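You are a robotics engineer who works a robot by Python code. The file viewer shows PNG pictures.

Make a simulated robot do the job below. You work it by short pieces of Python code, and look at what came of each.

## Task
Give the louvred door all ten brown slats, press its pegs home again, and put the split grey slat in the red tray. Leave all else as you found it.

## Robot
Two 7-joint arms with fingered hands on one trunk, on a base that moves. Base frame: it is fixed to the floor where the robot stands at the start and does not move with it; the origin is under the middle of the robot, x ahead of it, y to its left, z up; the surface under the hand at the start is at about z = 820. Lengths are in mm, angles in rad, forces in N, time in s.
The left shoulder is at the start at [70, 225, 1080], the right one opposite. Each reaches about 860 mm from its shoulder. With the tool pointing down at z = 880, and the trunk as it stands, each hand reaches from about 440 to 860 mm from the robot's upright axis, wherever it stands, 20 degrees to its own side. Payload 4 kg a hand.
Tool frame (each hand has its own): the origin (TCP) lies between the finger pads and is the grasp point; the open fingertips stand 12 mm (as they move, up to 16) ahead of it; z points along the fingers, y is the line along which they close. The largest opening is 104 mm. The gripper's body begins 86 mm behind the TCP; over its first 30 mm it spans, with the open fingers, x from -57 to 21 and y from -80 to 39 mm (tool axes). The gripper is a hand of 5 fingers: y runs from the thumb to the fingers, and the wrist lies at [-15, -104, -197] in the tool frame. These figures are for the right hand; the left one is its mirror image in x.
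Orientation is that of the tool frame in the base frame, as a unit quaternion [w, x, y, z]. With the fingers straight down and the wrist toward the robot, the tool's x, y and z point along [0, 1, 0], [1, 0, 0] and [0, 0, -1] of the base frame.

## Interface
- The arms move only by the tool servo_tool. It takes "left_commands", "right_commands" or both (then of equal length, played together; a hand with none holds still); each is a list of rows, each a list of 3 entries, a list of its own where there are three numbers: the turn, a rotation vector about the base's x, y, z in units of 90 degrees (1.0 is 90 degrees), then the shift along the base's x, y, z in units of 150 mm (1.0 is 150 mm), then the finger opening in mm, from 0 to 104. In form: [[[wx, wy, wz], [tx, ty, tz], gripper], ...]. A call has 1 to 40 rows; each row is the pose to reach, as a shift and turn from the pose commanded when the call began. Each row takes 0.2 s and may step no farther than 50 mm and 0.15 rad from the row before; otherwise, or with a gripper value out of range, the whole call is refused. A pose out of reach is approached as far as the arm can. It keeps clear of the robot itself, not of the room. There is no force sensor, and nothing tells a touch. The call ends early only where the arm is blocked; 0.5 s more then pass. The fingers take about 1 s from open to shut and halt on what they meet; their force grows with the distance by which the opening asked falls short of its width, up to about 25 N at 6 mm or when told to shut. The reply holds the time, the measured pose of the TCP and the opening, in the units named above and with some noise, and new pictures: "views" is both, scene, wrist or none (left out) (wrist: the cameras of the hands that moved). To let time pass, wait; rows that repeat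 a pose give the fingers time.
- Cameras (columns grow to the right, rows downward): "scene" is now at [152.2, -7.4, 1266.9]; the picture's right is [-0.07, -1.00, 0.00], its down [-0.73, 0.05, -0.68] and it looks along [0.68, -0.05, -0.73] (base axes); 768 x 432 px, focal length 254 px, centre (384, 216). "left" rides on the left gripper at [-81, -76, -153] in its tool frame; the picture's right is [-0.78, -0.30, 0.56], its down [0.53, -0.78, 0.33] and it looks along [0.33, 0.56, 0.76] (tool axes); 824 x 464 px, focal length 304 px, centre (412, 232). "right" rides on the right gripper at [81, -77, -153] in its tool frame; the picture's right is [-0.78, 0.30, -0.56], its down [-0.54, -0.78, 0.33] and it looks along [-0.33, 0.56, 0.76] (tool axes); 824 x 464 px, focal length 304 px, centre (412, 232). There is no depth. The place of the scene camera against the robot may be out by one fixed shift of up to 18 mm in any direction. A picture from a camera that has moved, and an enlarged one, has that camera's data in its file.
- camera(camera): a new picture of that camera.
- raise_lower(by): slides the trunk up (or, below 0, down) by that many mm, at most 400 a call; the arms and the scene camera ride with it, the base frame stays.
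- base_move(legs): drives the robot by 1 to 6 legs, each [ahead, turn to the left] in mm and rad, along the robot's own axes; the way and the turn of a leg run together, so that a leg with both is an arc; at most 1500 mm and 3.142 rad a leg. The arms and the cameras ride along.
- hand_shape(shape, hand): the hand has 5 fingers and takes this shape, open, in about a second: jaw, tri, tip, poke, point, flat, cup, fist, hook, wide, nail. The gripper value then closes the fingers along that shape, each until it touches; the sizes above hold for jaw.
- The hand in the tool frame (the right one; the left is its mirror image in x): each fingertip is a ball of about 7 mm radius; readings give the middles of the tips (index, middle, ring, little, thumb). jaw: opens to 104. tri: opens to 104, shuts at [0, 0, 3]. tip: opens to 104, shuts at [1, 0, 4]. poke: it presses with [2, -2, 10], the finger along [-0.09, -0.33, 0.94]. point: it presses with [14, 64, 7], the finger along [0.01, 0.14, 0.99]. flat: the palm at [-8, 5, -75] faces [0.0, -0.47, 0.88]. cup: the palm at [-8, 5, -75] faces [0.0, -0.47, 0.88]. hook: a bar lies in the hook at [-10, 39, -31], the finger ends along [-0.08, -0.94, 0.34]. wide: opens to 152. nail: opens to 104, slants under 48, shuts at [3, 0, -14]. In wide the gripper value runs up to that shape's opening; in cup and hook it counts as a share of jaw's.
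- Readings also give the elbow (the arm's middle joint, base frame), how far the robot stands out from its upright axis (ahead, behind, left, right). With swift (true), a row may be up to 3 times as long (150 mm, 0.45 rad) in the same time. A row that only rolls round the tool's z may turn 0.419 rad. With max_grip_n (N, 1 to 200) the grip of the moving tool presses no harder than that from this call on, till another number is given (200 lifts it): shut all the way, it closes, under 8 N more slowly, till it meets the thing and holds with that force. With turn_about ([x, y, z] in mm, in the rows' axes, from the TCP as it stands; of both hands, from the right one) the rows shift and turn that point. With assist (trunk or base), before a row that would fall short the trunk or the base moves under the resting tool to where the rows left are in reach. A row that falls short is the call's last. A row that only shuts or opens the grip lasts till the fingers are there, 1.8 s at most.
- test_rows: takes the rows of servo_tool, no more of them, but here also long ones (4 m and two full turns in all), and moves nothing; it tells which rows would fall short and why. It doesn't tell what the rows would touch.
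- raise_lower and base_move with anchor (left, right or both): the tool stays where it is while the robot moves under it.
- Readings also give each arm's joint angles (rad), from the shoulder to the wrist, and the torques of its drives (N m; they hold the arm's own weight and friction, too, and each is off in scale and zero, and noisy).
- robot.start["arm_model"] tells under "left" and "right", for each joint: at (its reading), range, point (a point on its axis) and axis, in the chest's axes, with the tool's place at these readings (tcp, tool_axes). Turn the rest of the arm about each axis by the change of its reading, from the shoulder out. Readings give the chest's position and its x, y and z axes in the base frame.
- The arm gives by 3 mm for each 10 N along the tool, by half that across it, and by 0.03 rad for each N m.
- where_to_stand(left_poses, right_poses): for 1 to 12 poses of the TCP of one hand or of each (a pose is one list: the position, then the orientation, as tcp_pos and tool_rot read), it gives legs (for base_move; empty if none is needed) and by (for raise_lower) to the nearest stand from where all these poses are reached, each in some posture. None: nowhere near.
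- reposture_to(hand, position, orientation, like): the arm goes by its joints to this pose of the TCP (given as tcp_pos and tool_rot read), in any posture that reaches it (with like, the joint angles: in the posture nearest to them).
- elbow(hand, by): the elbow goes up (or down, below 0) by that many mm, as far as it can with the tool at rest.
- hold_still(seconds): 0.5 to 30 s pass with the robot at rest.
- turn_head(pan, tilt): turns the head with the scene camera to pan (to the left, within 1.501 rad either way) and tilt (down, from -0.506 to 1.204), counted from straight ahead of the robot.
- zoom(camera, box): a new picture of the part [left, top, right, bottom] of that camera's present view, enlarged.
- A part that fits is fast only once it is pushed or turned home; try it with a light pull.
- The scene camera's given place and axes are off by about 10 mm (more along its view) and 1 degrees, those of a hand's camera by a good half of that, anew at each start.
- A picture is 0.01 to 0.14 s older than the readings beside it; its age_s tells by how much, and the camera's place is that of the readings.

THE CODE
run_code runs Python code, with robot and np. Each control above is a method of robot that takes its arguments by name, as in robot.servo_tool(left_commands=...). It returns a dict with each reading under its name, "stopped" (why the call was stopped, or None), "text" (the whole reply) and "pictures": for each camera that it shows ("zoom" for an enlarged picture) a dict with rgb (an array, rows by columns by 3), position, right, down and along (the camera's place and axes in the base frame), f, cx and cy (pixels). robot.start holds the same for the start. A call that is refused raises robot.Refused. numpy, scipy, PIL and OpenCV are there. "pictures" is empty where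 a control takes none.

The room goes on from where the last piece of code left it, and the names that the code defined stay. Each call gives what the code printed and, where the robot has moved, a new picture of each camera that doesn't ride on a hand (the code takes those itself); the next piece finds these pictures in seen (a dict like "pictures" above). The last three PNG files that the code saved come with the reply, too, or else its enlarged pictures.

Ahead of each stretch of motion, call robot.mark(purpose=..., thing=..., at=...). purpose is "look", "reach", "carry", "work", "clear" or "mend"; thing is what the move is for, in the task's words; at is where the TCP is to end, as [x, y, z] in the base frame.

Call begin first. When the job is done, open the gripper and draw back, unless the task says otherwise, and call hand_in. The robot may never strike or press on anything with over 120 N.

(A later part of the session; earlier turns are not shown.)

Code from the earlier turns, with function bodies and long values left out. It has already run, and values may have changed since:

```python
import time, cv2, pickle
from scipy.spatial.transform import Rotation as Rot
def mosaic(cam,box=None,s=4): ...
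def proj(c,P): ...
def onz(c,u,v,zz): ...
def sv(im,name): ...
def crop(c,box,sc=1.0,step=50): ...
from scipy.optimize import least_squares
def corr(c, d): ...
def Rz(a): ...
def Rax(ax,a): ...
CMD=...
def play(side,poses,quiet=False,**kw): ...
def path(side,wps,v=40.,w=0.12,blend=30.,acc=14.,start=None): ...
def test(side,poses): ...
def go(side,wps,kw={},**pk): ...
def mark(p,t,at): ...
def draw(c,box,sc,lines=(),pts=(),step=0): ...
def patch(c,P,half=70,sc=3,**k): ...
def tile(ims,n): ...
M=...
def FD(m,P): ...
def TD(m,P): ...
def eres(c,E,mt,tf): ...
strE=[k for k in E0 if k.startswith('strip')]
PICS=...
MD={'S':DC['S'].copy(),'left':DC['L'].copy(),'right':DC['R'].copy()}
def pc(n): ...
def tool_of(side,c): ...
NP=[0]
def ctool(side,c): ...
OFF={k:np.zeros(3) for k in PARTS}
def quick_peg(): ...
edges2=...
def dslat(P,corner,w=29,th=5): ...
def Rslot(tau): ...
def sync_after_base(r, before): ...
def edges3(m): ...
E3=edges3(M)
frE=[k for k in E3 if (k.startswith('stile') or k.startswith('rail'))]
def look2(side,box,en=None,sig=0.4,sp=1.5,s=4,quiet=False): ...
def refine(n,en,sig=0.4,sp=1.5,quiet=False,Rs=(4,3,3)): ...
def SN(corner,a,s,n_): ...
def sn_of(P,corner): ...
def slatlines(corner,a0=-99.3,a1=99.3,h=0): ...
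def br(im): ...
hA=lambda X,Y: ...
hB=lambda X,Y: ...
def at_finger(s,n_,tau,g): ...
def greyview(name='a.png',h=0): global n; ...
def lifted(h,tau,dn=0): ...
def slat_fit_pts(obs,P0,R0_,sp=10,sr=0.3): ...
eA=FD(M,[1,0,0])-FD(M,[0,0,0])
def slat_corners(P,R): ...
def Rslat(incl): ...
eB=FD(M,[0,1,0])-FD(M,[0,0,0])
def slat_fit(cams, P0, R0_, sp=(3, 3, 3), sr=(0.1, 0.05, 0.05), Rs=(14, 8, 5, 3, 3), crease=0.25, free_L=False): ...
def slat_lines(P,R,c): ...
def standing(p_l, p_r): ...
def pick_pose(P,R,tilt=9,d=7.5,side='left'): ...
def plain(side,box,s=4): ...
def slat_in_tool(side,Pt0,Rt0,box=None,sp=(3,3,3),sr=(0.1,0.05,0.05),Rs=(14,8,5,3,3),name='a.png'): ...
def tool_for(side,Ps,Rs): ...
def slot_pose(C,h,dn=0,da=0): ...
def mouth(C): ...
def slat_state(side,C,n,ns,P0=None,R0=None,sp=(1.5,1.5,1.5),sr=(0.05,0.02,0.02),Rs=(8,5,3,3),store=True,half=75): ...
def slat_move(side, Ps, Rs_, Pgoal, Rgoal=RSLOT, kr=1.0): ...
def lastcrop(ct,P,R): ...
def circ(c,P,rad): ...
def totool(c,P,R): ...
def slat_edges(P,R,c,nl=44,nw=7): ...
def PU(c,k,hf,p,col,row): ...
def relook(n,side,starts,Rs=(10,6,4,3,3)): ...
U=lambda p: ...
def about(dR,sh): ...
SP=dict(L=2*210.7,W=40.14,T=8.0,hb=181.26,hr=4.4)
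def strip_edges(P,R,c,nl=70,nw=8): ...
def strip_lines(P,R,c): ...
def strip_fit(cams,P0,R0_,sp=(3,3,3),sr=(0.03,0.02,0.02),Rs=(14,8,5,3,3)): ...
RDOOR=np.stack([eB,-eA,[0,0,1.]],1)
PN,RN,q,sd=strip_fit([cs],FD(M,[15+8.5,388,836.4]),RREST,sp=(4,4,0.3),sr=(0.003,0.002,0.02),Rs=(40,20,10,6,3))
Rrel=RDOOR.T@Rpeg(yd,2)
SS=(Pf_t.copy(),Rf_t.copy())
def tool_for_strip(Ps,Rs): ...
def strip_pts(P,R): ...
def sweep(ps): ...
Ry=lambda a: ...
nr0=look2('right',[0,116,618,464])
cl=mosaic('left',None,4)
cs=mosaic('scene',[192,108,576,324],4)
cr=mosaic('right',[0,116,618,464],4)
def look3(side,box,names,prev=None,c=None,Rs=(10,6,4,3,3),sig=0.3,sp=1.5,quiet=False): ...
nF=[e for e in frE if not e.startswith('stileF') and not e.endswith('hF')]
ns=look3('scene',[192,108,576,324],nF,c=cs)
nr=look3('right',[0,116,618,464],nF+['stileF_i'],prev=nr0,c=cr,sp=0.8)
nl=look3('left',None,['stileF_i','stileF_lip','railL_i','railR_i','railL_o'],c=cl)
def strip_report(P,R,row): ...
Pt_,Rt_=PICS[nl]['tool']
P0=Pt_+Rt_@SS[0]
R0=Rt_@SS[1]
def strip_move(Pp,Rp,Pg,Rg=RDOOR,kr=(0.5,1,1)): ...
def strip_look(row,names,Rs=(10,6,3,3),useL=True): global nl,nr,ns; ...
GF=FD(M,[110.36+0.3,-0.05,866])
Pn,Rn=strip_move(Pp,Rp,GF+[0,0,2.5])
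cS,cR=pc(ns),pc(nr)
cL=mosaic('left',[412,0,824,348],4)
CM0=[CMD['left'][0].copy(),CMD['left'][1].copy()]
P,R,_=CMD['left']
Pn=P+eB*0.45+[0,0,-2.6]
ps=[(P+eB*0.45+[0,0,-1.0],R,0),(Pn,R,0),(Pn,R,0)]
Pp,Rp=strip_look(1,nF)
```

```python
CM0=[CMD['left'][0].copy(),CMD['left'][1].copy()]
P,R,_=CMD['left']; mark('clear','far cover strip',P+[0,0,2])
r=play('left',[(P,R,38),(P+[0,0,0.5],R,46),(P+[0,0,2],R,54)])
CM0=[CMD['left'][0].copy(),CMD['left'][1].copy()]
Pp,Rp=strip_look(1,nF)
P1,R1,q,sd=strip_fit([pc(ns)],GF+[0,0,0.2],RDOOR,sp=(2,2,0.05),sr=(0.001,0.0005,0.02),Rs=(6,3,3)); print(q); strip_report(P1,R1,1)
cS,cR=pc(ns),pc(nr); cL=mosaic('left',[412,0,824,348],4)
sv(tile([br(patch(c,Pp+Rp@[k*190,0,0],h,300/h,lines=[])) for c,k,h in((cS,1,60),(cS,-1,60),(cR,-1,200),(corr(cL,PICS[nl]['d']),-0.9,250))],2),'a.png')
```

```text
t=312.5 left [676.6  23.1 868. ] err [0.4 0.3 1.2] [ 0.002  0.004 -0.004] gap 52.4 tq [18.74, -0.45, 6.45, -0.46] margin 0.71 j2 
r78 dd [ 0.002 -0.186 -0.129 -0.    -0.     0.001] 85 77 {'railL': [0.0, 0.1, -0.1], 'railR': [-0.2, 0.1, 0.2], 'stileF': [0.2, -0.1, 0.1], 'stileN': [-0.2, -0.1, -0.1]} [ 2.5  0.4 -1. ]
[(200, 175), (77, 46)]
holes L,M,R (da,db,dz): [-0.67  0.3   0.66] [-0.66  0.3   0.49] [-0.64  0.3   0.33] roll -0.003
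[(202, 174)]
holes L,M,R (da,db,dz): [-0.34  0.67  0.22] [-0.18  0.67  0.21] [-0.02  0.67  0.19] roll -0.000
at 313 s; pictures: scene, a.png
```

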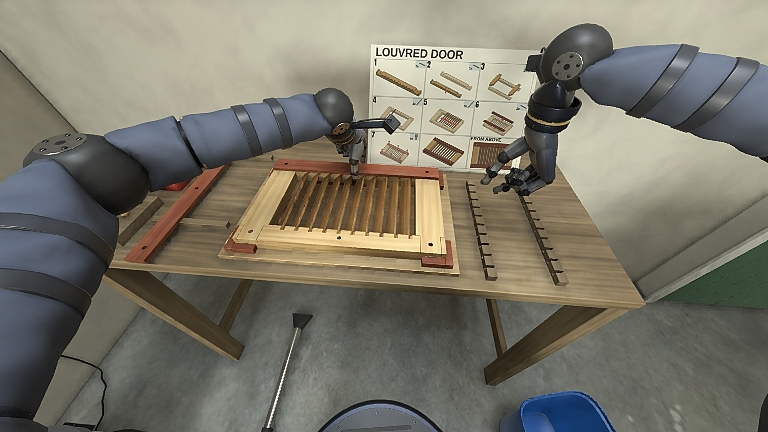

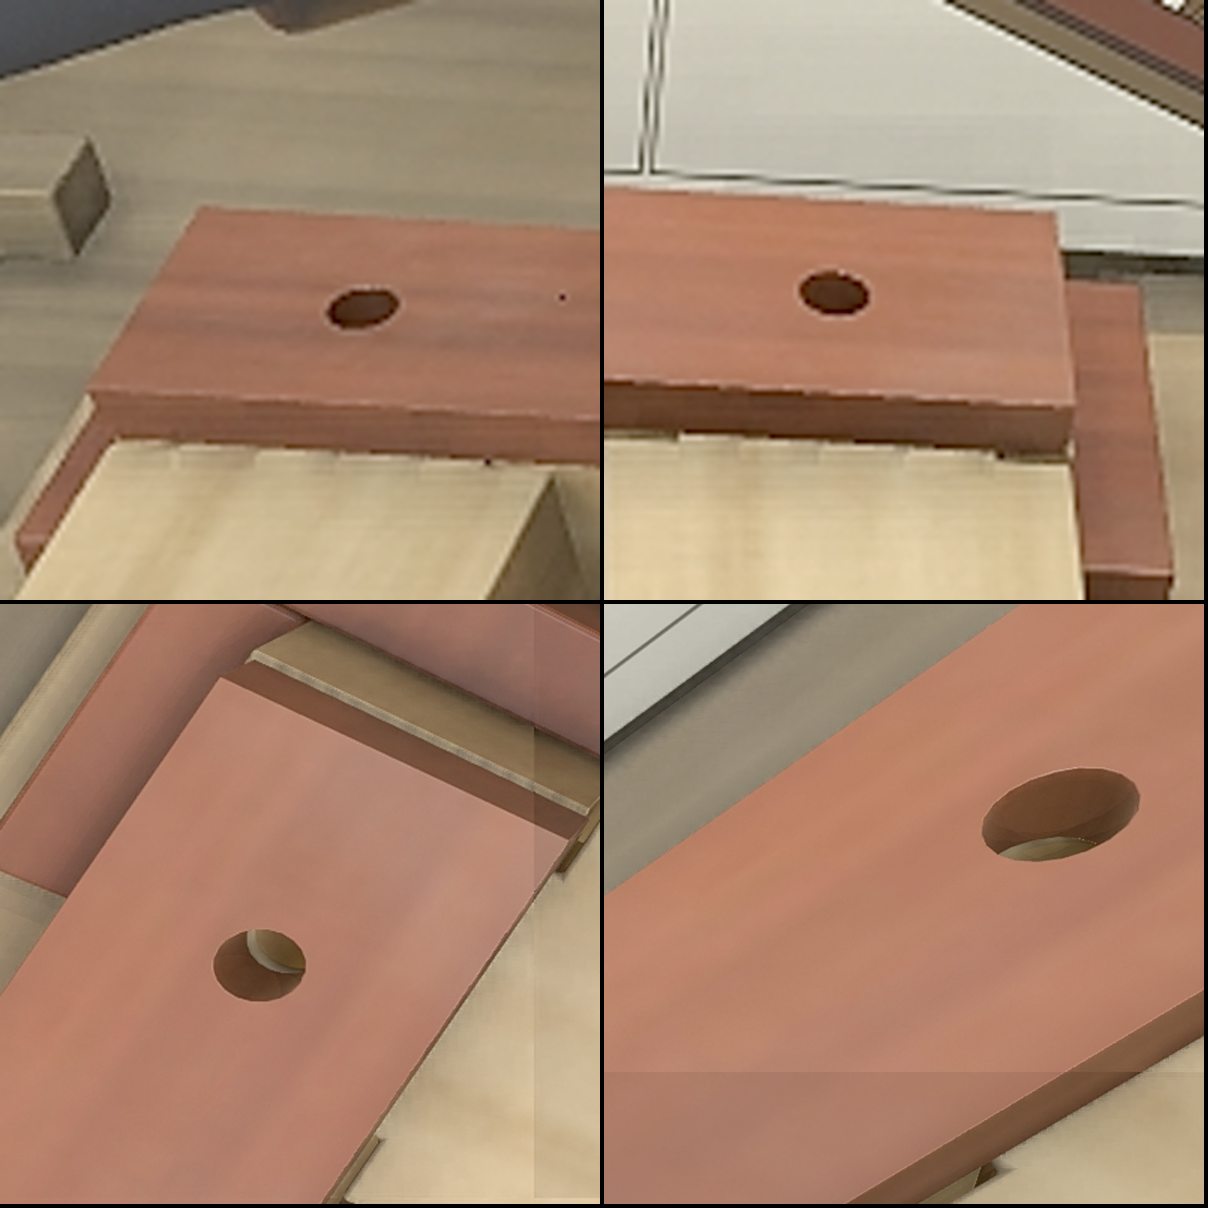

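```python
FARSTRIP=(P1.copy(),R1.copy())
P,R,_=CMD['left']; Tg=PN+RN@[3,0,0]+[-1.5,0,0]; Rg=RN@Rrel
wps=[(P+[-3,6,38],Rz(0.08)@R,54),(Tg+[0,-22,58],Rz(-0.14)@Rg,53),(Tg+[0,0,16],Rg,52,14)]
mark('reach','near cover strip',Tg)
r=go('left',wps,v=42,w=0.135,blend=30,acc=10)
c=mosaic('left',[206,0,824,464],4); ct=ctool('left',c); P,R,_=CMD['left']
Pf_t,Rf_t,q,sd=strip_fit([ct],R.T@(PN-P),R.T@RN,Rs=(30,14,8,5,3)); print(Pf_t,Rot.from_matrix(Rf_t@Rrel).as_rotvec(),q,r['left_fingertips'])
sv(br(draw(ct,[800,0,3296,1850],0.5,lines=strip_lines(Pf_t,Rf_t,ct))),'a.png')
```

```text
t=316.6 left [646.2 423.6 853.1] err [-0.2 -1.   0.5] [ 0.002  0.003 -0.005] gap 52.3 tq [17.14, 0.17, 5.13, -0.32] margin 0.32 j6 
[ 0.847 -0.939 16.641] [-0.01  -0.018 -0.003] [(150, 85)] [[-8.8, 32.8, 4.2], [9.5, 32.2, 4.6], [24.8, -6.6, -54.8], [35.9, -8.4, -62.3], [0.3, -34.2, 3.1]]
at 317 s; pictures: scene, a.png
```

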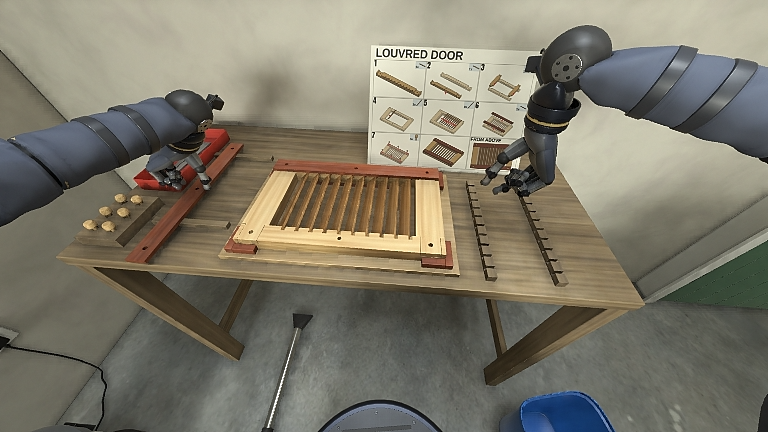

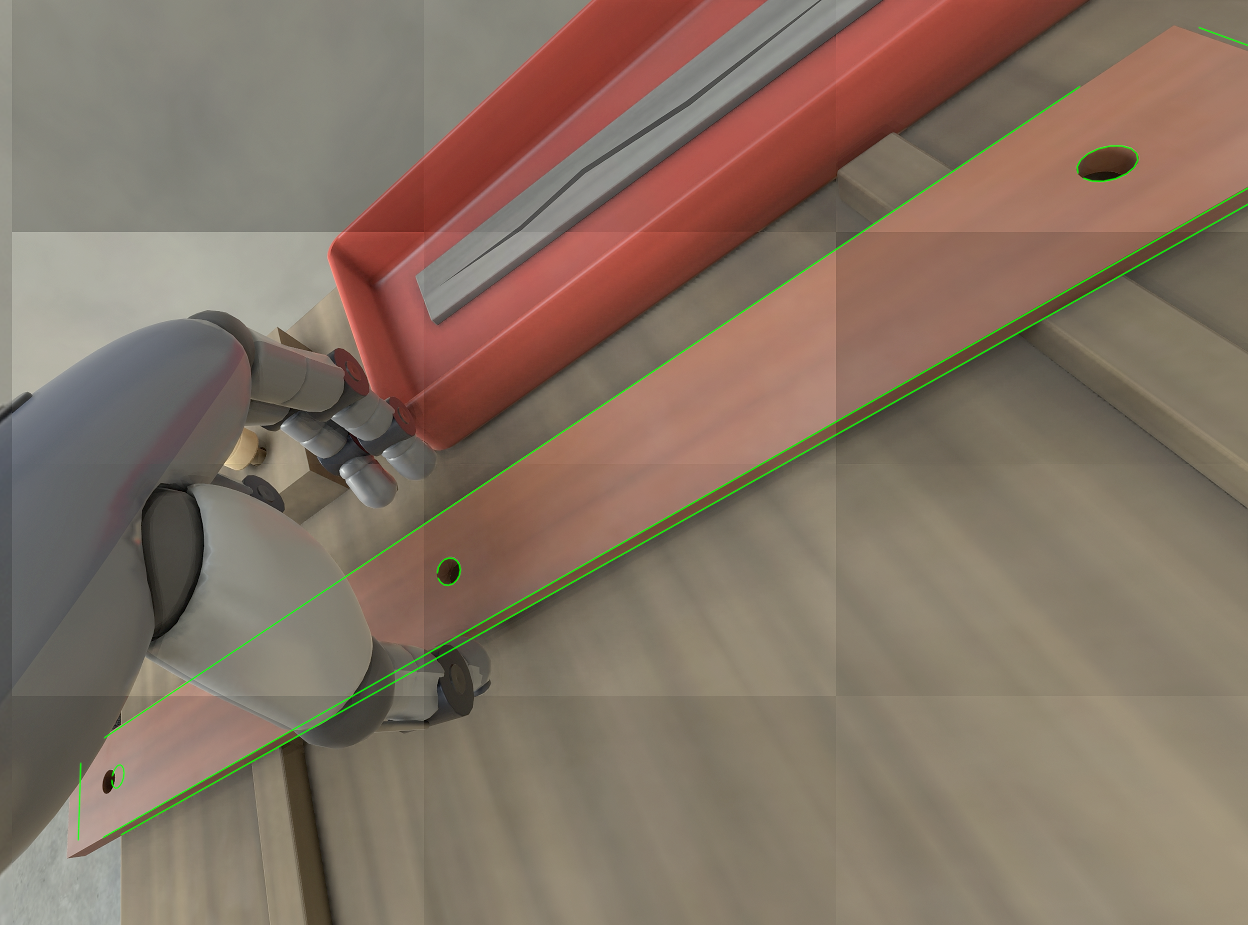

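```python
def strip_multi(cams,P0,R0,Rs=(14,8,5,3),dx=(0,2,-2),dp=(0,0.012,-0.012)):
    best=None
    for x in dx:
        for p in dp:
            o=strip_fit(cams,P0+R0@[x,0,0],R0@Rax([0,1,0],p),Rs=Rs); sc=sum(k[1] for k in o[2])
            if best is None or sc>best[0]: best=(sc,o)
    return best[1]
Pf_t,Rf_t,q,sd=strip_multi([ct],Pf_t,Rrel.T); print(Pf_t,Rot.from_matrix(Rf_t@Rrel).as_rotvec(),q)
sv(br(draw(ct,[800,0,3296,1850],0.5,lines=strip_lines(Pf_t,Rf_t,ct))),'a.png')
```

```text
[ 0.093 -1.615 14.942] [-0.006 -0.001 -0.01 ] [(163, 153)]
at 317 s; pictures: a.png
```

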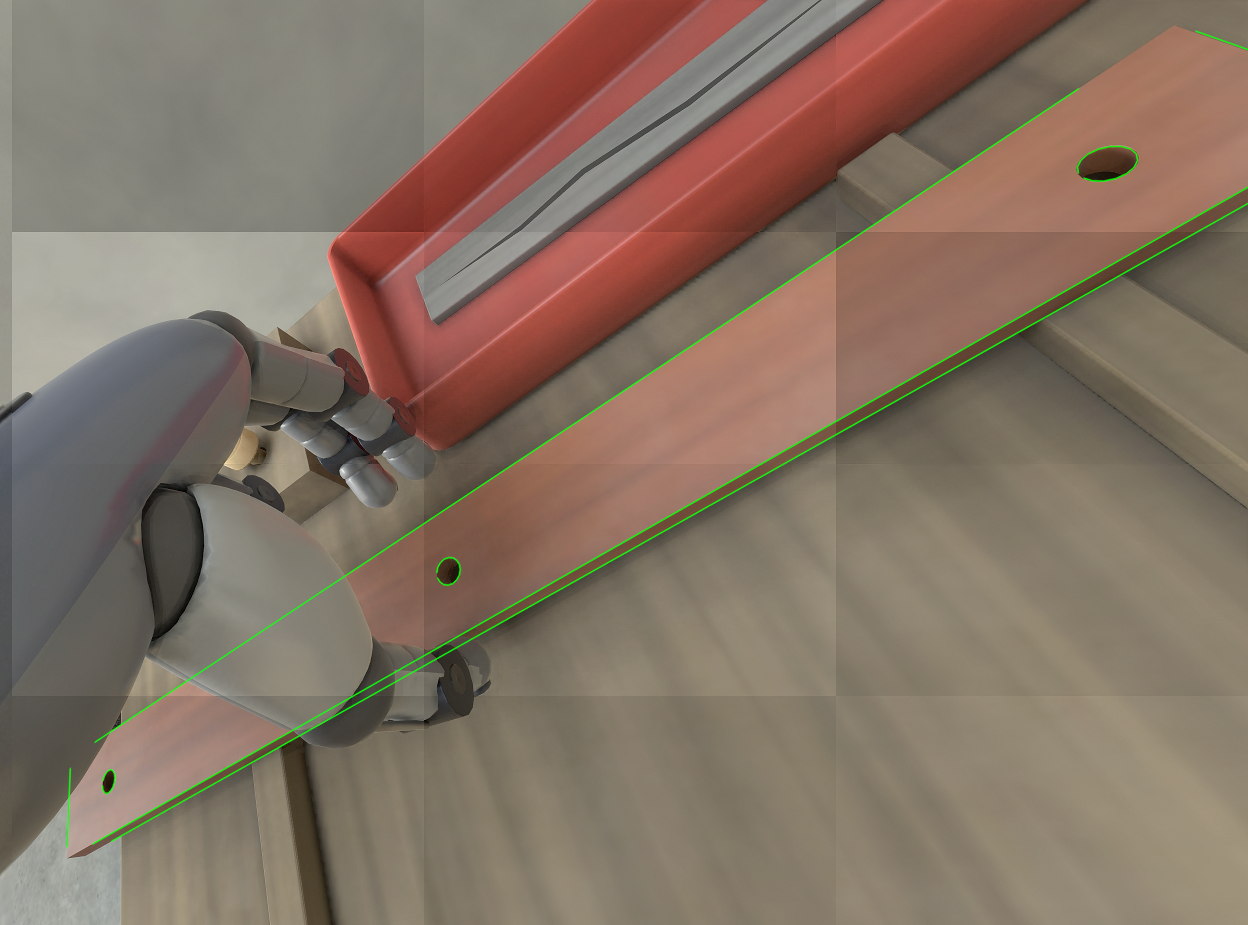

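```python
P,R,_=CMD['left']; Tg=P+R@(Pf_t+Rf_t@[6,0,-0.3]); Rg=R@Rot.from_rotvec(Rot.from_matrix(Rf_t@Rrel).as_rotvec()*[0,0.7,0.7]).as_matrix(); print(Tg-P)
mark('reach','near cover strip',Tg)
ps=path('left',[(Tg,Rg,51)],v=10,w=0.1,acc=6)+[(Tg,Rg,40),(Tg,Rg,0),(Tg,Rg,0),(Tg,Rg,0)]
r=play('left',ps,max_grip_n=12); print(r['left_fingertips'])
mark('carry','near cover strip',FD(M,[-110.6,6,866]))
r=play('left',path('left',[(Tg+[0,-3,26],Rg,0)],v=13,w=0.1,acc=6))
c=mosaic('left',[206,0,824,464],4); ct=ctool('left',c)
Pf_t,Rf_t,q,sd=strip_multi([ct],np.array([-6.,0.5,0]),Rrel.T); print(Pf_t,Rot.from_matrix(Rf_t@Rrel).as_rotvec(),q,r['left_fingertips'])
sv(br(draw(ct,[800,0,3296,1850],0.5,lines=strip_lines(Pf_t,Rf_t,ct))),'a.png')
SS=(Pf_t.copy(),Rf_t.copy())
Ph,Rh=tool_for_strip(FD(M,[-110.66,0,866+11]),RDOOR)
P,R,_=CMD['left']; Ry=lambda a:Rz(np.radians(a))@Rh
wps=[(P+[-6,-22,30],Ry(86),0),(FD(M,[-60,140,903]),Ry(16),0),(Ph+[0,10,14],Ry(0.5),0),(Ph,Rh,0,10)]
ps=path('left',wps,v=32,w=0.1,blend=30,acc=8); print(len(ps),test('left',ps)[:40]); print(sweep(ps))
```

```text
[ -6.156  -0.261 -15.315]
t=318.9 left [641.2 424.6 838.3] err [1.  0.2 1. ] [-0.001  0.006 -0.004] gap 34.9 tq [17.23, -0.19, 5.34, -0.39] margin 0.33 j6 
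[[-8.9, 24.6, 3.9], [8.2, 24.0, 3.8], [24.0, -7.5, -61.8], [36.0, -8.0, -67.5], [-0.3, -26.0, 3.2]]
t=320.0 left [641.  421.5 864.9] err [0.8 0.1 1.6] [-0.001  0.004 -0.004] gap 34.6 tq [17.23, 0.05, 5.61, -0.5] margin 0.28 j6 
[-6.488  0.655  0.686] [-0.015  0.012  0.01 ] [(141, 125)] [[-8.9, 24.6, 3.9], [8.2, 24.0, 3.8], [25.1, -3.5, -66.3], [37.4, -5.9, -69.5], [-0.3, -26.0, 3.2]]
23 every row is in reach
left fingertips at
[(999, 999, 999, 434, 636), (999, 999, 999, 433, 626), (999, 999, 999, 429, 611), (999, 999, 999, 425, 589), (999, 999, 999, 422, 560), (999, 29, 999, 421, 525), (999, 30, 999, 421, 486), (999, 31, 999, 424, 447), (999, 31, 999, 427, 409), (999, 32, 999, 433, 372), (999, 33, 999, 439, 336), (999, 34, 999, 447, 302), (179, 34, 999, 456, 270), (168, 35, 999, 465, 241), (193, 36, 999, 475, 216), (218, 35, 999, 480, 192), (241, 33, 999, 477, 170), (265, 30, 999, 469, 148), (286, 28, 999, 442, 132), (302, 26, 999, 423, 116), (310, 23, 999, 412, 109), (307, 16, 999, 410, 108), (304, 11, 999, 409, 108)]
at 320 s; pictures: scene, a.png
```

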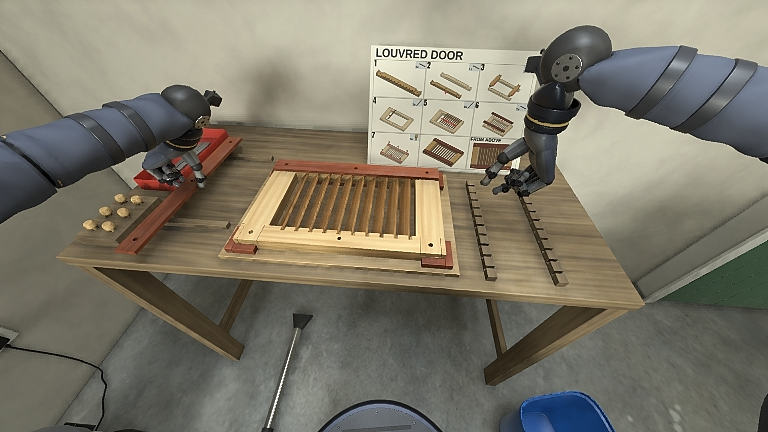

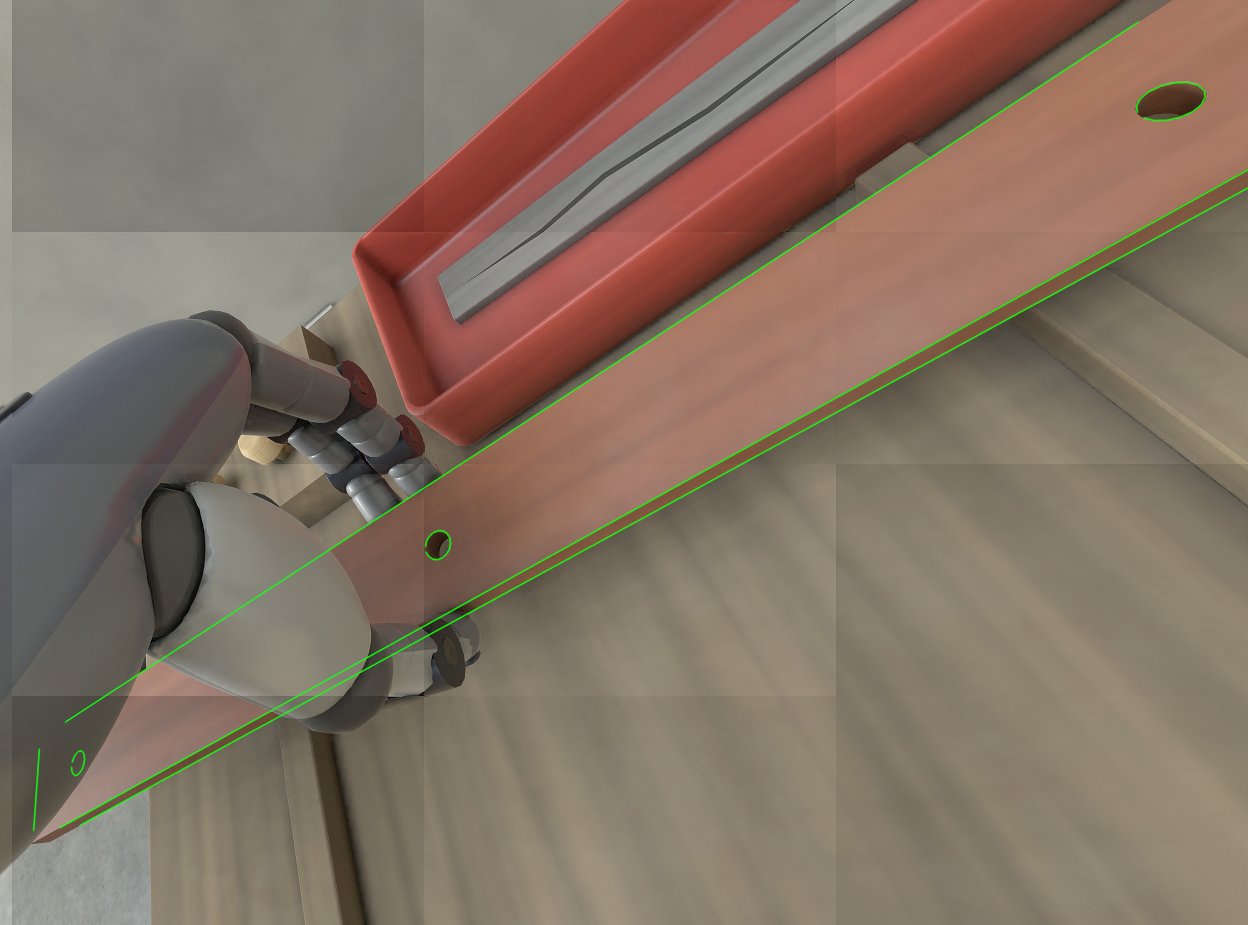

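```python
print(list(E3),strE)
mark('carry','near cover strip',Ph-[0,0,11])
r=play('left',ps)
E2=edges2(M)
for k in strE:
    if k not in E3: E3[k]=E2[k]
for k in E2:
    if k.startswith('strip') and k not in E3: E3[k]=E2[k]
OFF['stripF']=np.array([0.1,0.5,0.2])
nN=['railL_i','railL_o','railR_i','railR_o']+[k for k in E3 if k.startswith('stripF')]
print(nN)
Pp=CMD['left'][0]+CMD['left'][1]@SS[0]; Rp=CMD['left'][1]@SS[1]; CM0=[CMD['left'][0].copy(),CMD['left'][1].copy()]
Pp,Rp=strip_look(-1,nN,Rs=(30,20,10,6,3,3)); print(PICS[ns]['d']-MD['S'],PICS[ns]['off'])
cS,cR=pc(ns),pc(nr)
sv(br(draw(cS,[850,520,1900,1150],1.3,lines=strip_lines(Pp,Rp,cS))),'a.png'); sv(br(draw(cR,[0,600,2000,1856],0.65,lines=strip_lines(Pp,Rp,cR))),'b.png')
```

```text
['stileF_o', 'stileF_i', 'stileF_lip', 'stileF_end', 'stileF_hM', 'railL_hF', 'railR_hF', 'stileN_o', 'stileN_i', 'stileN_lip', 'stileN_end', 'stileN_hM', 'railL_hN', 'railR_hN', 'railL_i', 'railL_o', 'railR_i', 'railR_o', 'blk_n', 'blk_f', 'blk_r', 'blk_l', 'hole_fr', 'hole_fl', 'hole_mr', 'hole_ml', 'hole_nr', 'hole_nl'] ['stripF_n', 'stripF_f', 'stripF_r', 'stripF_l', 'stripN_n', 'stripN_f', 'stripN_r', 'stripN_l']
t=324.9 left [459.2  62.9 879.3] err [-0.1 -1.3  1.7] [ 0.001  0.    -0.007] gap 34.6 tq [12.91, -0.21, 6.03, -0.73] margin 0.26 j4 
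['railL_i', 'railL_o', 'railR_i', 'railR_o', 'stripF_n', 'stripF_f', 'stripF_r', 'stripF_l', 'stripF_hFL', 'stripF_hFM', 'stripF_hFR']
r80 dd [ 0.135 -0.284 -0.213  0.001 -0.     0.001] 112 101 {'railL': [-0.0, 0.1, -0.1], 'railR': [-0.1, 0.0, 0.2], 'stripF': [0.1, 0.6, 0.0]} [ 2.7 -0.1 -0.9]
[(169, 163), (47, 32)]
holes L,M,R (da,db,dz): [-1.78 -1.67 16.46] [-0.05 -1.64 13.32] [ 1.68 -1.6  10.19] roll 0.012
[-0.616 -0.001  0.155  0.    -0.    -0.   ] {'railL': array([ 0. ,  0.1, -0.1]), 'railR': array([-0.15 ,  0.004,  0.103]), 'stripF': array([0.097, 0.571, 0.174])}
at 325 s; pictures: scene, a.png, b.png
```

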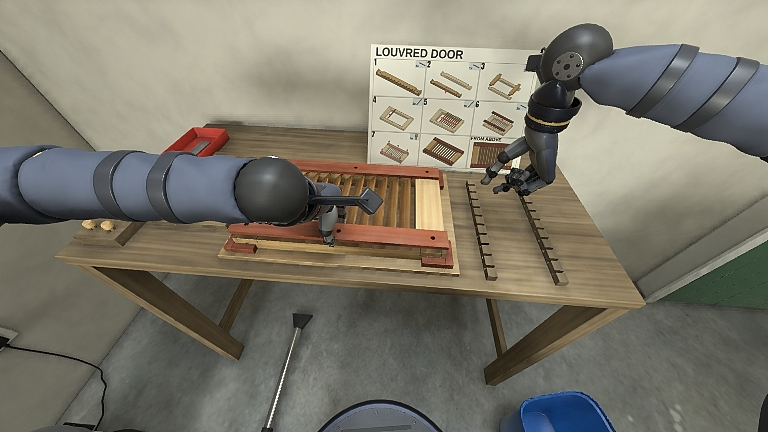

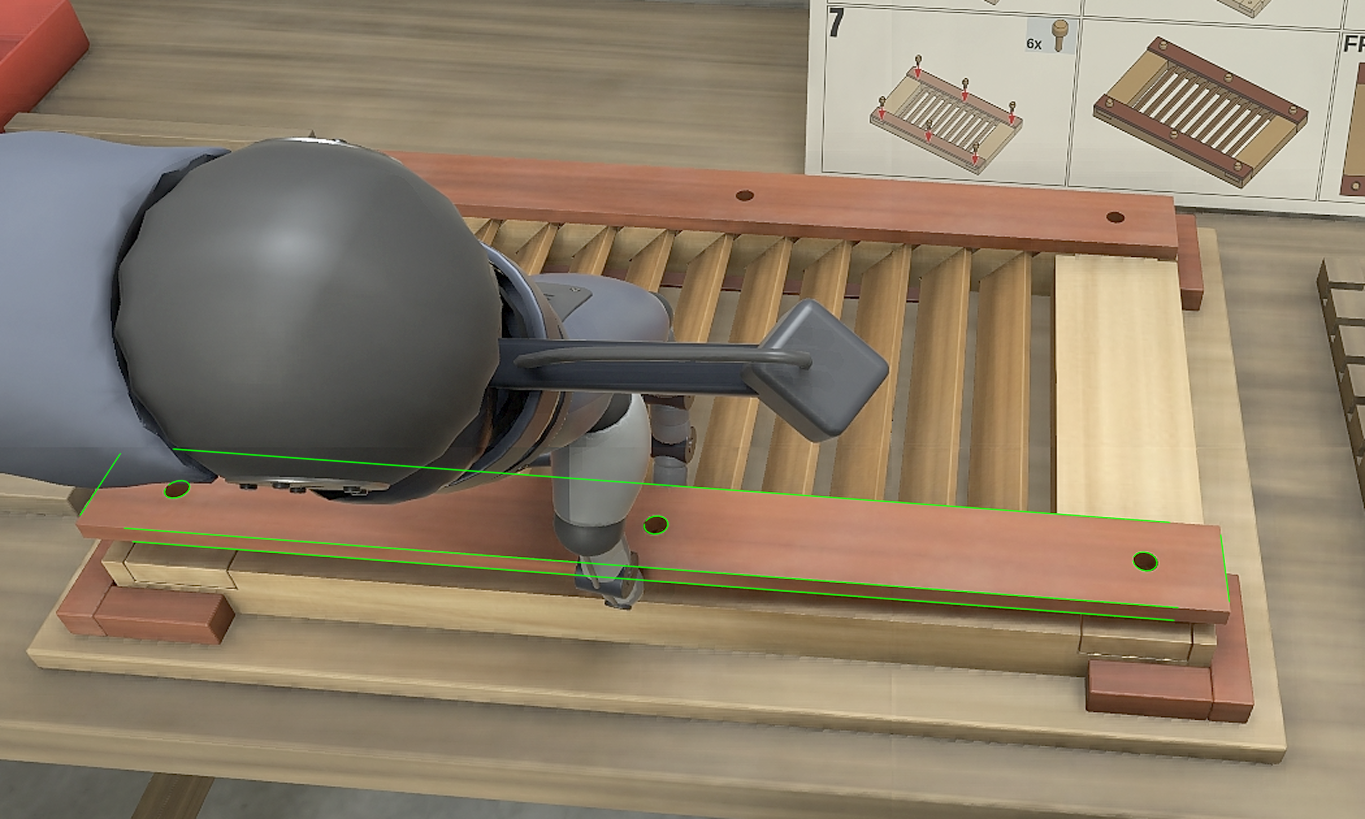

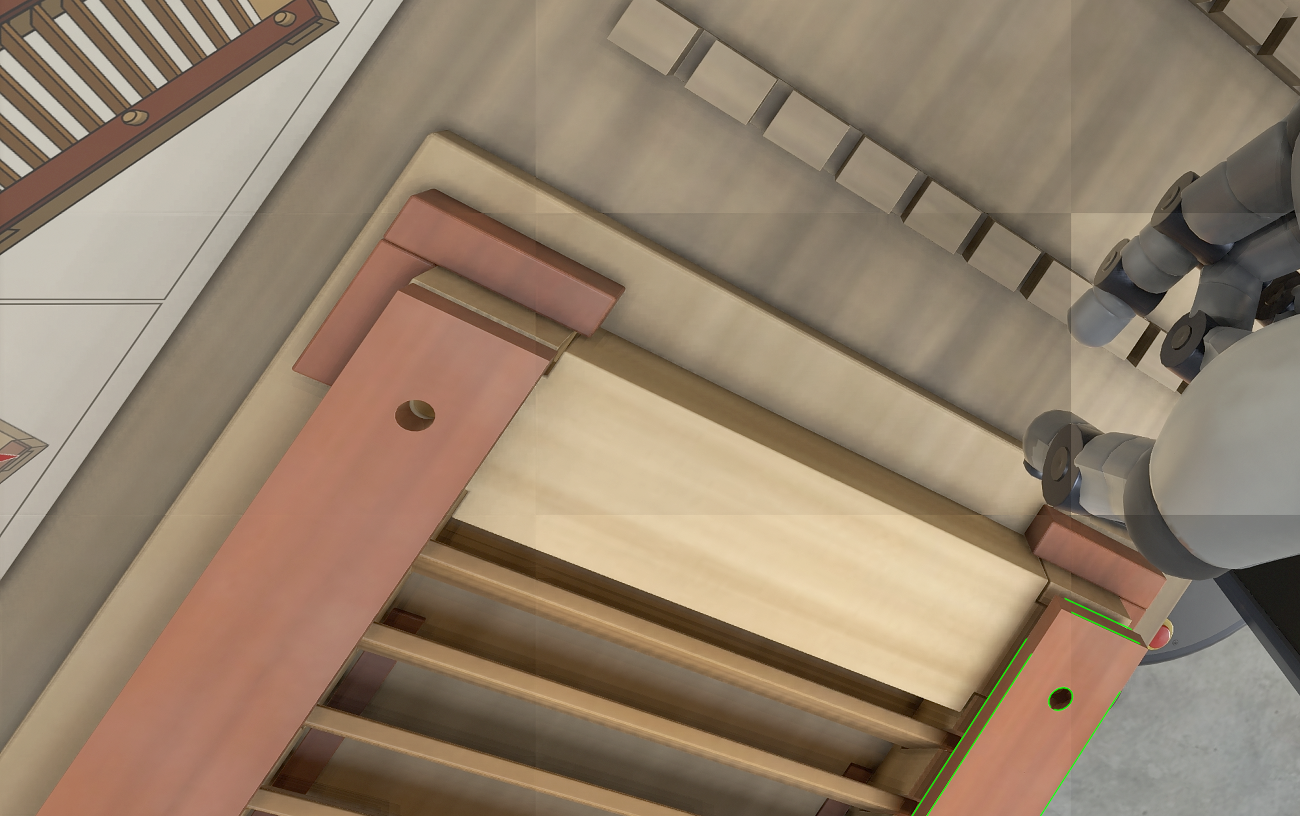

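```python
print([k for k in PICS][-12:])
def gray(c): return cv2.cvtColor(c['rgb'],cv2.COLOR_RGB2GRAY).astype(np.float32)
def anchor(n,ref,pts,half=22,R=10,sp=1.5,quiet=False):
    c0=pc(ref); g0=gray(c0); c=PICS[n]['c']; g=gray(c); d=PICS[n]['d'].copy(); obs=[]
    for Q in pts:
        u0=proj(c0,Q); u1=proj(corr(c,d),Q)
        T=cv2.getRectSubPix(g0,(2*half+1,2*half+1),(u0[0]-0.5,u0[1]-0.5)); S=cv2.getRectSubPix(g,(2*(half+R)+1,)*2,(u1[0]-0.5,u1[1]-0.5))
        m=cv2.matchTemplate(S,T,cv2.TM_CCOEFF_NORMED); j,i=np.unravel_index(m.argmax(),m.shape)
        if m[j,i]>0.9 and 0<i<2*R and 0<j<2*R:
            dx=0.5*(m[j,i-1]-m[j,i+1])/(m[j,i-1]-2*m[j,i]+m[j,i+1]); dy=0.5*(m[j-1,i]-m[j+1,i])/(m[j-1,i]-2*m[j,i]+m[j+1,i])
            obs.append((Q,u1+[i-R+dx,j-R+dy]))
    Qs=np.array([o[0] for o in obs]); uv=np.array([o[1] for o in obs]); sg=np.r_[[sp]*3,[0.002]*3]
    s=least_squares(lambda x:np.r_[((proj(corr(c,x),Qs)-uv)/0.3).ravel(),(x-d)/sg],d,x_scale=sg,loss='soft_l1')
    PICS[n]['d']=s.x
    if not quiet: print('anchored on',len(obs),'of',len(pts),'change',np.round(s.x-d,3),'rms px',np.sqrt(np.mean((s.fun[:-6]*0.3)**2)).round(2))
REFS='s77'; c0=pc(REFS); U=lambda p:np.array(p)/1.3+[850,520]
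sv(br(crop(c0,[850,520,1900,1150],1.3,0)),'a.png')
```

```text
['r69', 's70', 'r71', 'l72', 's73', 'r74', 's75', 'r76', 's77', 'r78', 's79', 'r80']
at 325 s; pictures: a.png
```

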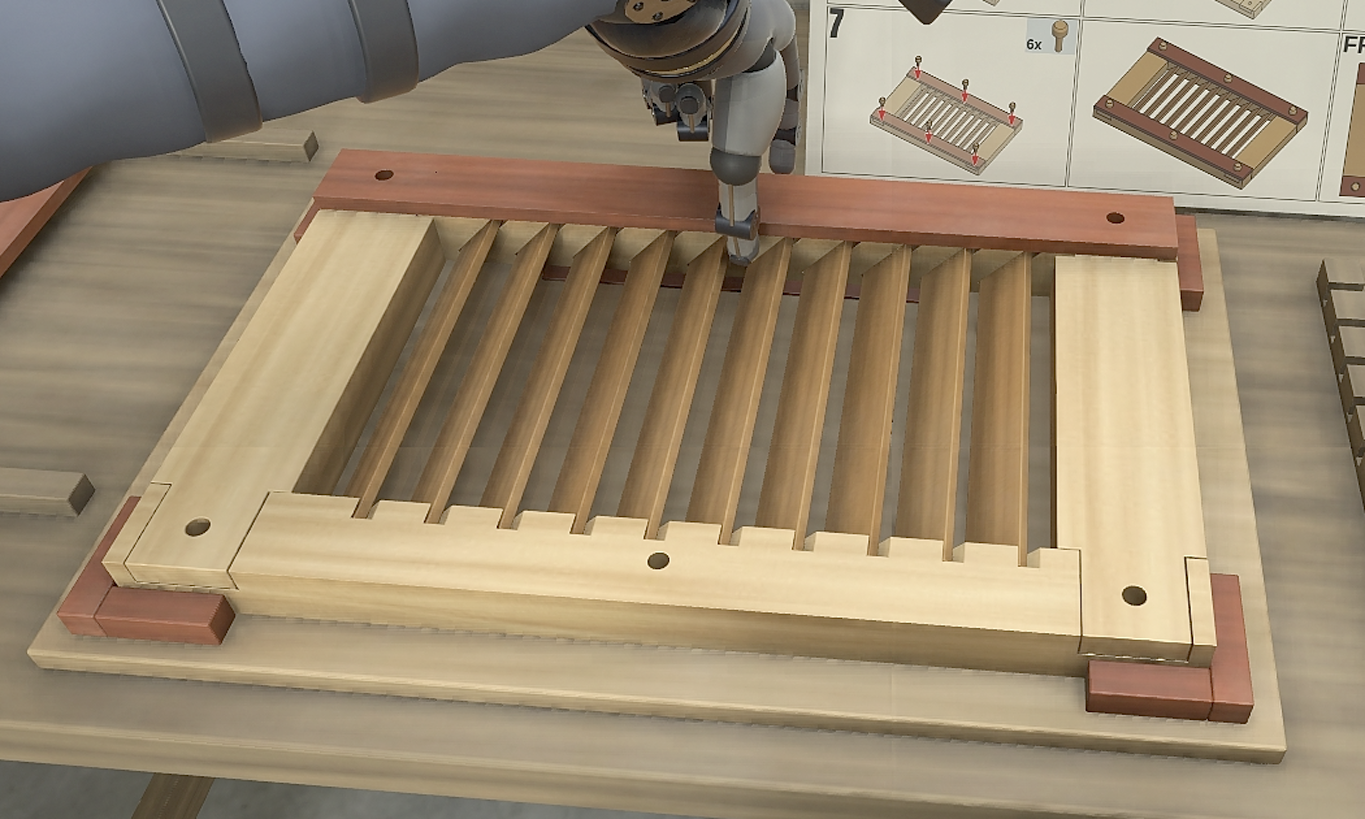

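```python
APTS=[onz(c0,*U(p),zz) for p,zz in(((75,630),828),((218,638),828),((35,655),826),((1092,705),828),((1245,718),828),((1280,752),826),((1195,305),830),((1190,218),838),((1325,265),834),((1115,218),866),((975,160),850),((1240,180),840),((1065,260),858))]
anchor(ns,REFS,APTS)
Pp,Rp,q,sd=strip_fit([pc(ns),pc(nr)],Pp,Rp,Rs=(4,3,3)); print(q,sd); strip_report(Pp,Rp,-1)
P1,R1,q,sd=strip_fit([pc(ns)],Pp,Rp,Rs=(4,3,3)); print(q,sd); strip_report(P1,R1,-1)
nl=look3('left',None,['railL_i','railR_i','railL_o']+[k for k in E3 if k.startswith('stripF')],Rs=(20,10,6,4,3))
P1,R1,q,sd=strip_fit([pc(ns),pc(nl)],Pp,Rp,Rs=(10,6,3,3)); print(q,sd); strip_report(P1,R1,-1)
sv(br(draw(pc(nl),[0,0,3296,1856],0.42,lines=strip_lines(P1,R1,pc(nl)))),'a.png')
```

```text
anchored on 13 of 13 change [-0.289  0.096  0.467  0.     0.001 -0.   ] rms px 0.08
[(170, 163), (47, 34)] [0.085 0.136 0.157 0.007 0.001 0.001]
holes L,M,R (da,db,dz): [-1.4  -1.72 16.03] [ 0.18 -1.69 13.17] [ 1.77 -1.66 10.3 ] roll 0.013
[(170, 162)] [0.171 0.277 0.326 0.01  0.003 0.002]
holes L,M,R (da,db,dz): [-1.35 -1.64 15.95] [-0.04 -1.62 13.44] [ 1.27 -1.6  10.93] roll 0.014
l81 dd [ 0.138  0.657 -0.196 -0.001 -0.     0.   ] 94 94 {'railL': [-0.0, 0.1, -0.1], 'railR': [-0.2, 0.2, 0.1], 'stripF': [0.1, 0.4, 0.3]} [ 1.  -1.4  1.2]
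[(169, 143), (135, 122)] [0.09  0.091 0.17  0.004 0.001 0.001]
holes L,M,R (da,db,dz): [ 0.62 -1.74 14.39] [ 1.26 -1.73 12.35] [ 1.89 -1.72 10.3 ] roll 0.004
at 325 s; pictures: a.png
```

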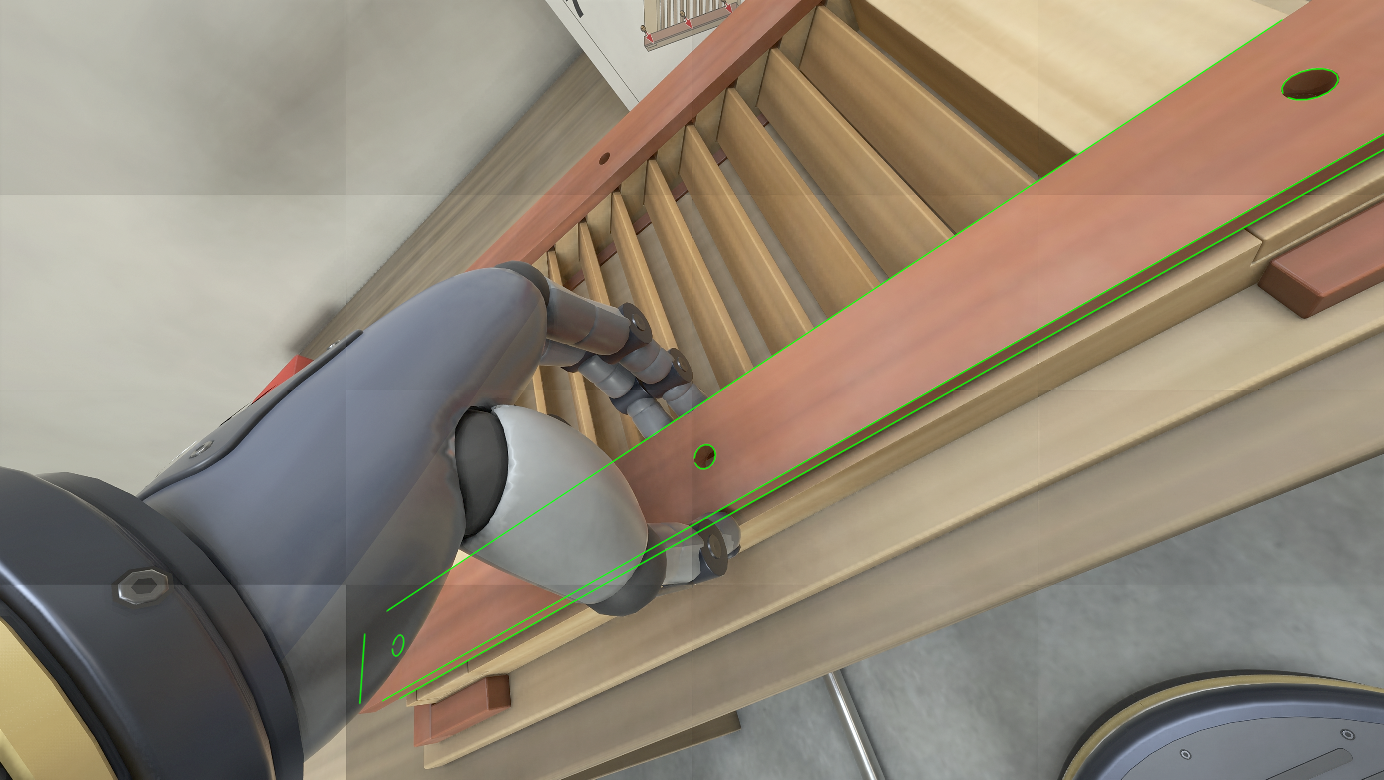

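```python
GN_=FD(M,[-110.36-0.3,-0.05,866])
CM0=[CMD['left'][0].copy(),CMD['left'][1].copy()]
Pn,Rn=strip_move(Pp+eA*0.25,Rp,GN_+[0,0,2.5],kr=(0.5,0.9,0.85))
r=play('left',path('left',[(Pn,Rn,0)],v=5,w=0.02,acc=3))
def near_look():
    global Pp,Rp
    Pp,Rp=strip_look(-1,nN); anchor(ns,REFS,APTS)
    cS=pc(ns); cS['keep']=lambda Q:Q[:,2]>-1
    Pp,Rp,q,sd=strip_fit([cS,pc(nr)],Pp,Rp,Rs=(4,3,3)); print(q); strip_report(Pp,Rp,-1)
    P1,R1,q,sd=strip_fit([cS],Pp,Rp,Rs=(4,3,3)); print(q); strip_report(P1,R1,-1)
    cR=pc(nr)
    sv(tile([br(patch(c,Pp+Rp@[k*190,0,0],h,300/h,lines=[])) for c,k,h in((cS,1,70),(cS,-1,70),(cR,-1,130),(cS,0,70))],2),'a.png')
near_look()
```

```text
t=325.8 left [459.   66.6 868.9] err [-0.1  0.5  2.1] [0.006 0.007 0.   ] gap 34.6 tq [13.2, -0.82, 6.07, -0.5] margin 0.25 j4 
r83 dd [ 0.041  0.2   -0.347 -0.    -0.001 -0.001] 113 102 {'railL': [0.0, 0.1, -0.1], 'railR': [-0.1, -0.0, 0.2], 'stripF': [0.1, 0.6, 0.0]} [ 2.7  0.2 -0.5]
[(158, 117), (50, 39)]
holes L,M,R (da,db,dz): [-2.43 -0.3   3.81] [-1.06 -0.29  2.15] [ 0.3  -0.27  0.49] roll 0.007
anchored on 13 of 13 change [-0.045  0.299 -0.106  0.001 -0.    -0.   ] rms px 0.07
[(91, 81), (50, 40)]
holes L,M,R (da,db,dz): [-2.25 -0.28  3.9 ] [-0.98 -0.26  2.21] [ 0.3  -0.25  0.52] roll 0.012
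[(93, 81)]
holes L,M,R (da,db,dz): [-2.7  -0.21  4.38] [-1.38 -0.2   2.71] [-0.06 -0.19  1.04] roll 0.010
at 326 s; pictures: scene, a.png
```

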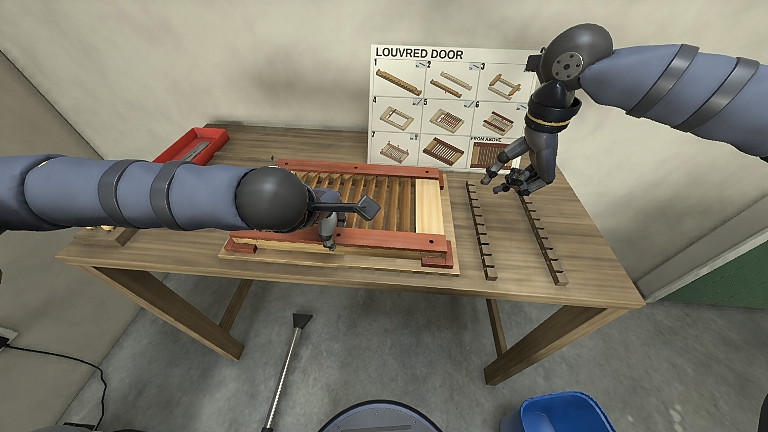

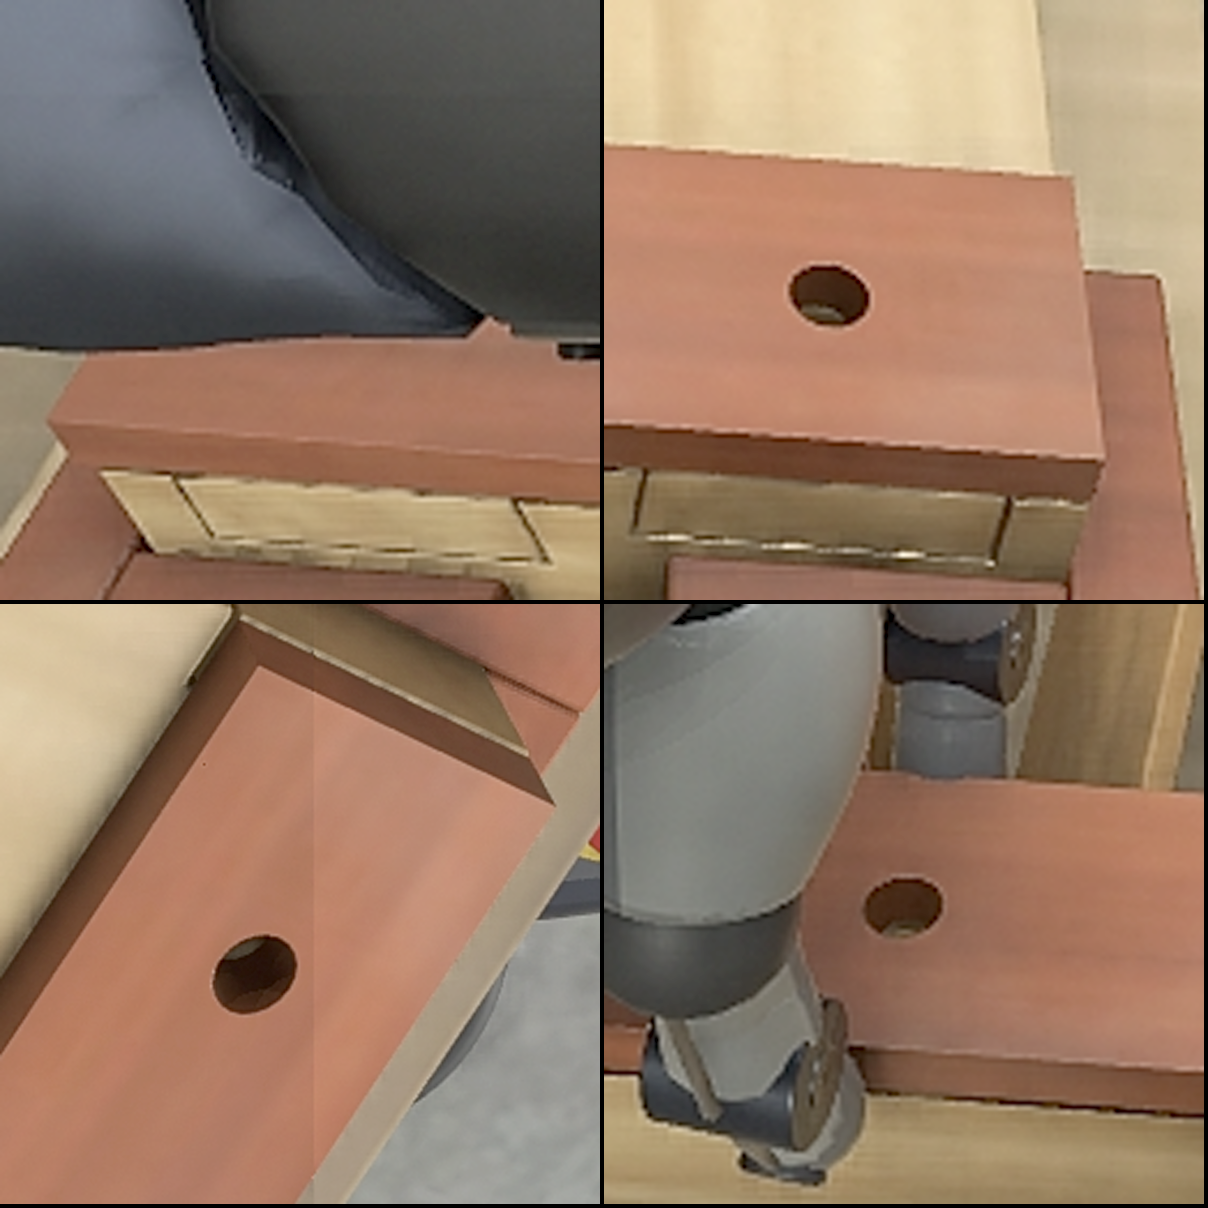

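```python
nl=look3('left',None,['railL_i','railR_i','railL_o']+[k for k in E3 if k.startswith('stripF')],Rs=(20,10,6,4,3))
cL=pc(nl); cL['keep']=lambda Q:Q[:,2]>-1; cS=pc(ns); cS['keep']=lambda Q:Q[:,2]>-1
for cams in([cS,cL],[cS,cL,pc(nr)]):
    P1,R1,q,sd=strip_fit(cams,Pp,Rp,Rs=(10,6,3,3)); print(q,sd); strip_report(P1,R1,-1)
L=[FD(M,E3['stileN_o'][0]+OFF['stileN'])]
sv(tile([br(patch(cL,FD(M,[-130.7,b,858]),150,2,lines=ln)) for ln in([],L+strip_lines(P1,R1,pc(nl))) for b in(190,-160)],2),'a.png')
```

```text
l84 dd [-1.766 -0.058  0.127  0.001 -0.    -0.001] 96 95 {'railL': [-0.0, 0.1, -0.1], 'railR': [-0.1, 0.1, 0.2], 'stripF': [0.1, 0.5, 0.1]} [-0.  -1.3  2.1]
[(87, 36), (78, 70)] [0.139 0.186 0.325 0.004 0.003 0.002]
holes L,M,R (da,db,dz): [-0.49  0.01  3.03] [-0.12  0.01  2.22] [0.26 0.01 1.4 ] roll 0.002
[(84, 39), (79, 70), (50, 39)] [0.051 0.113 0.183 0.004 0.001 0.001]
holes L,M,R (da,db,dz): [-1.54 -0.28  4.94] [-0.48 -0.27  2.89] [ 0.59 -0.25  0.84] roll 0.007
at 326 s; pictures: a.png
```

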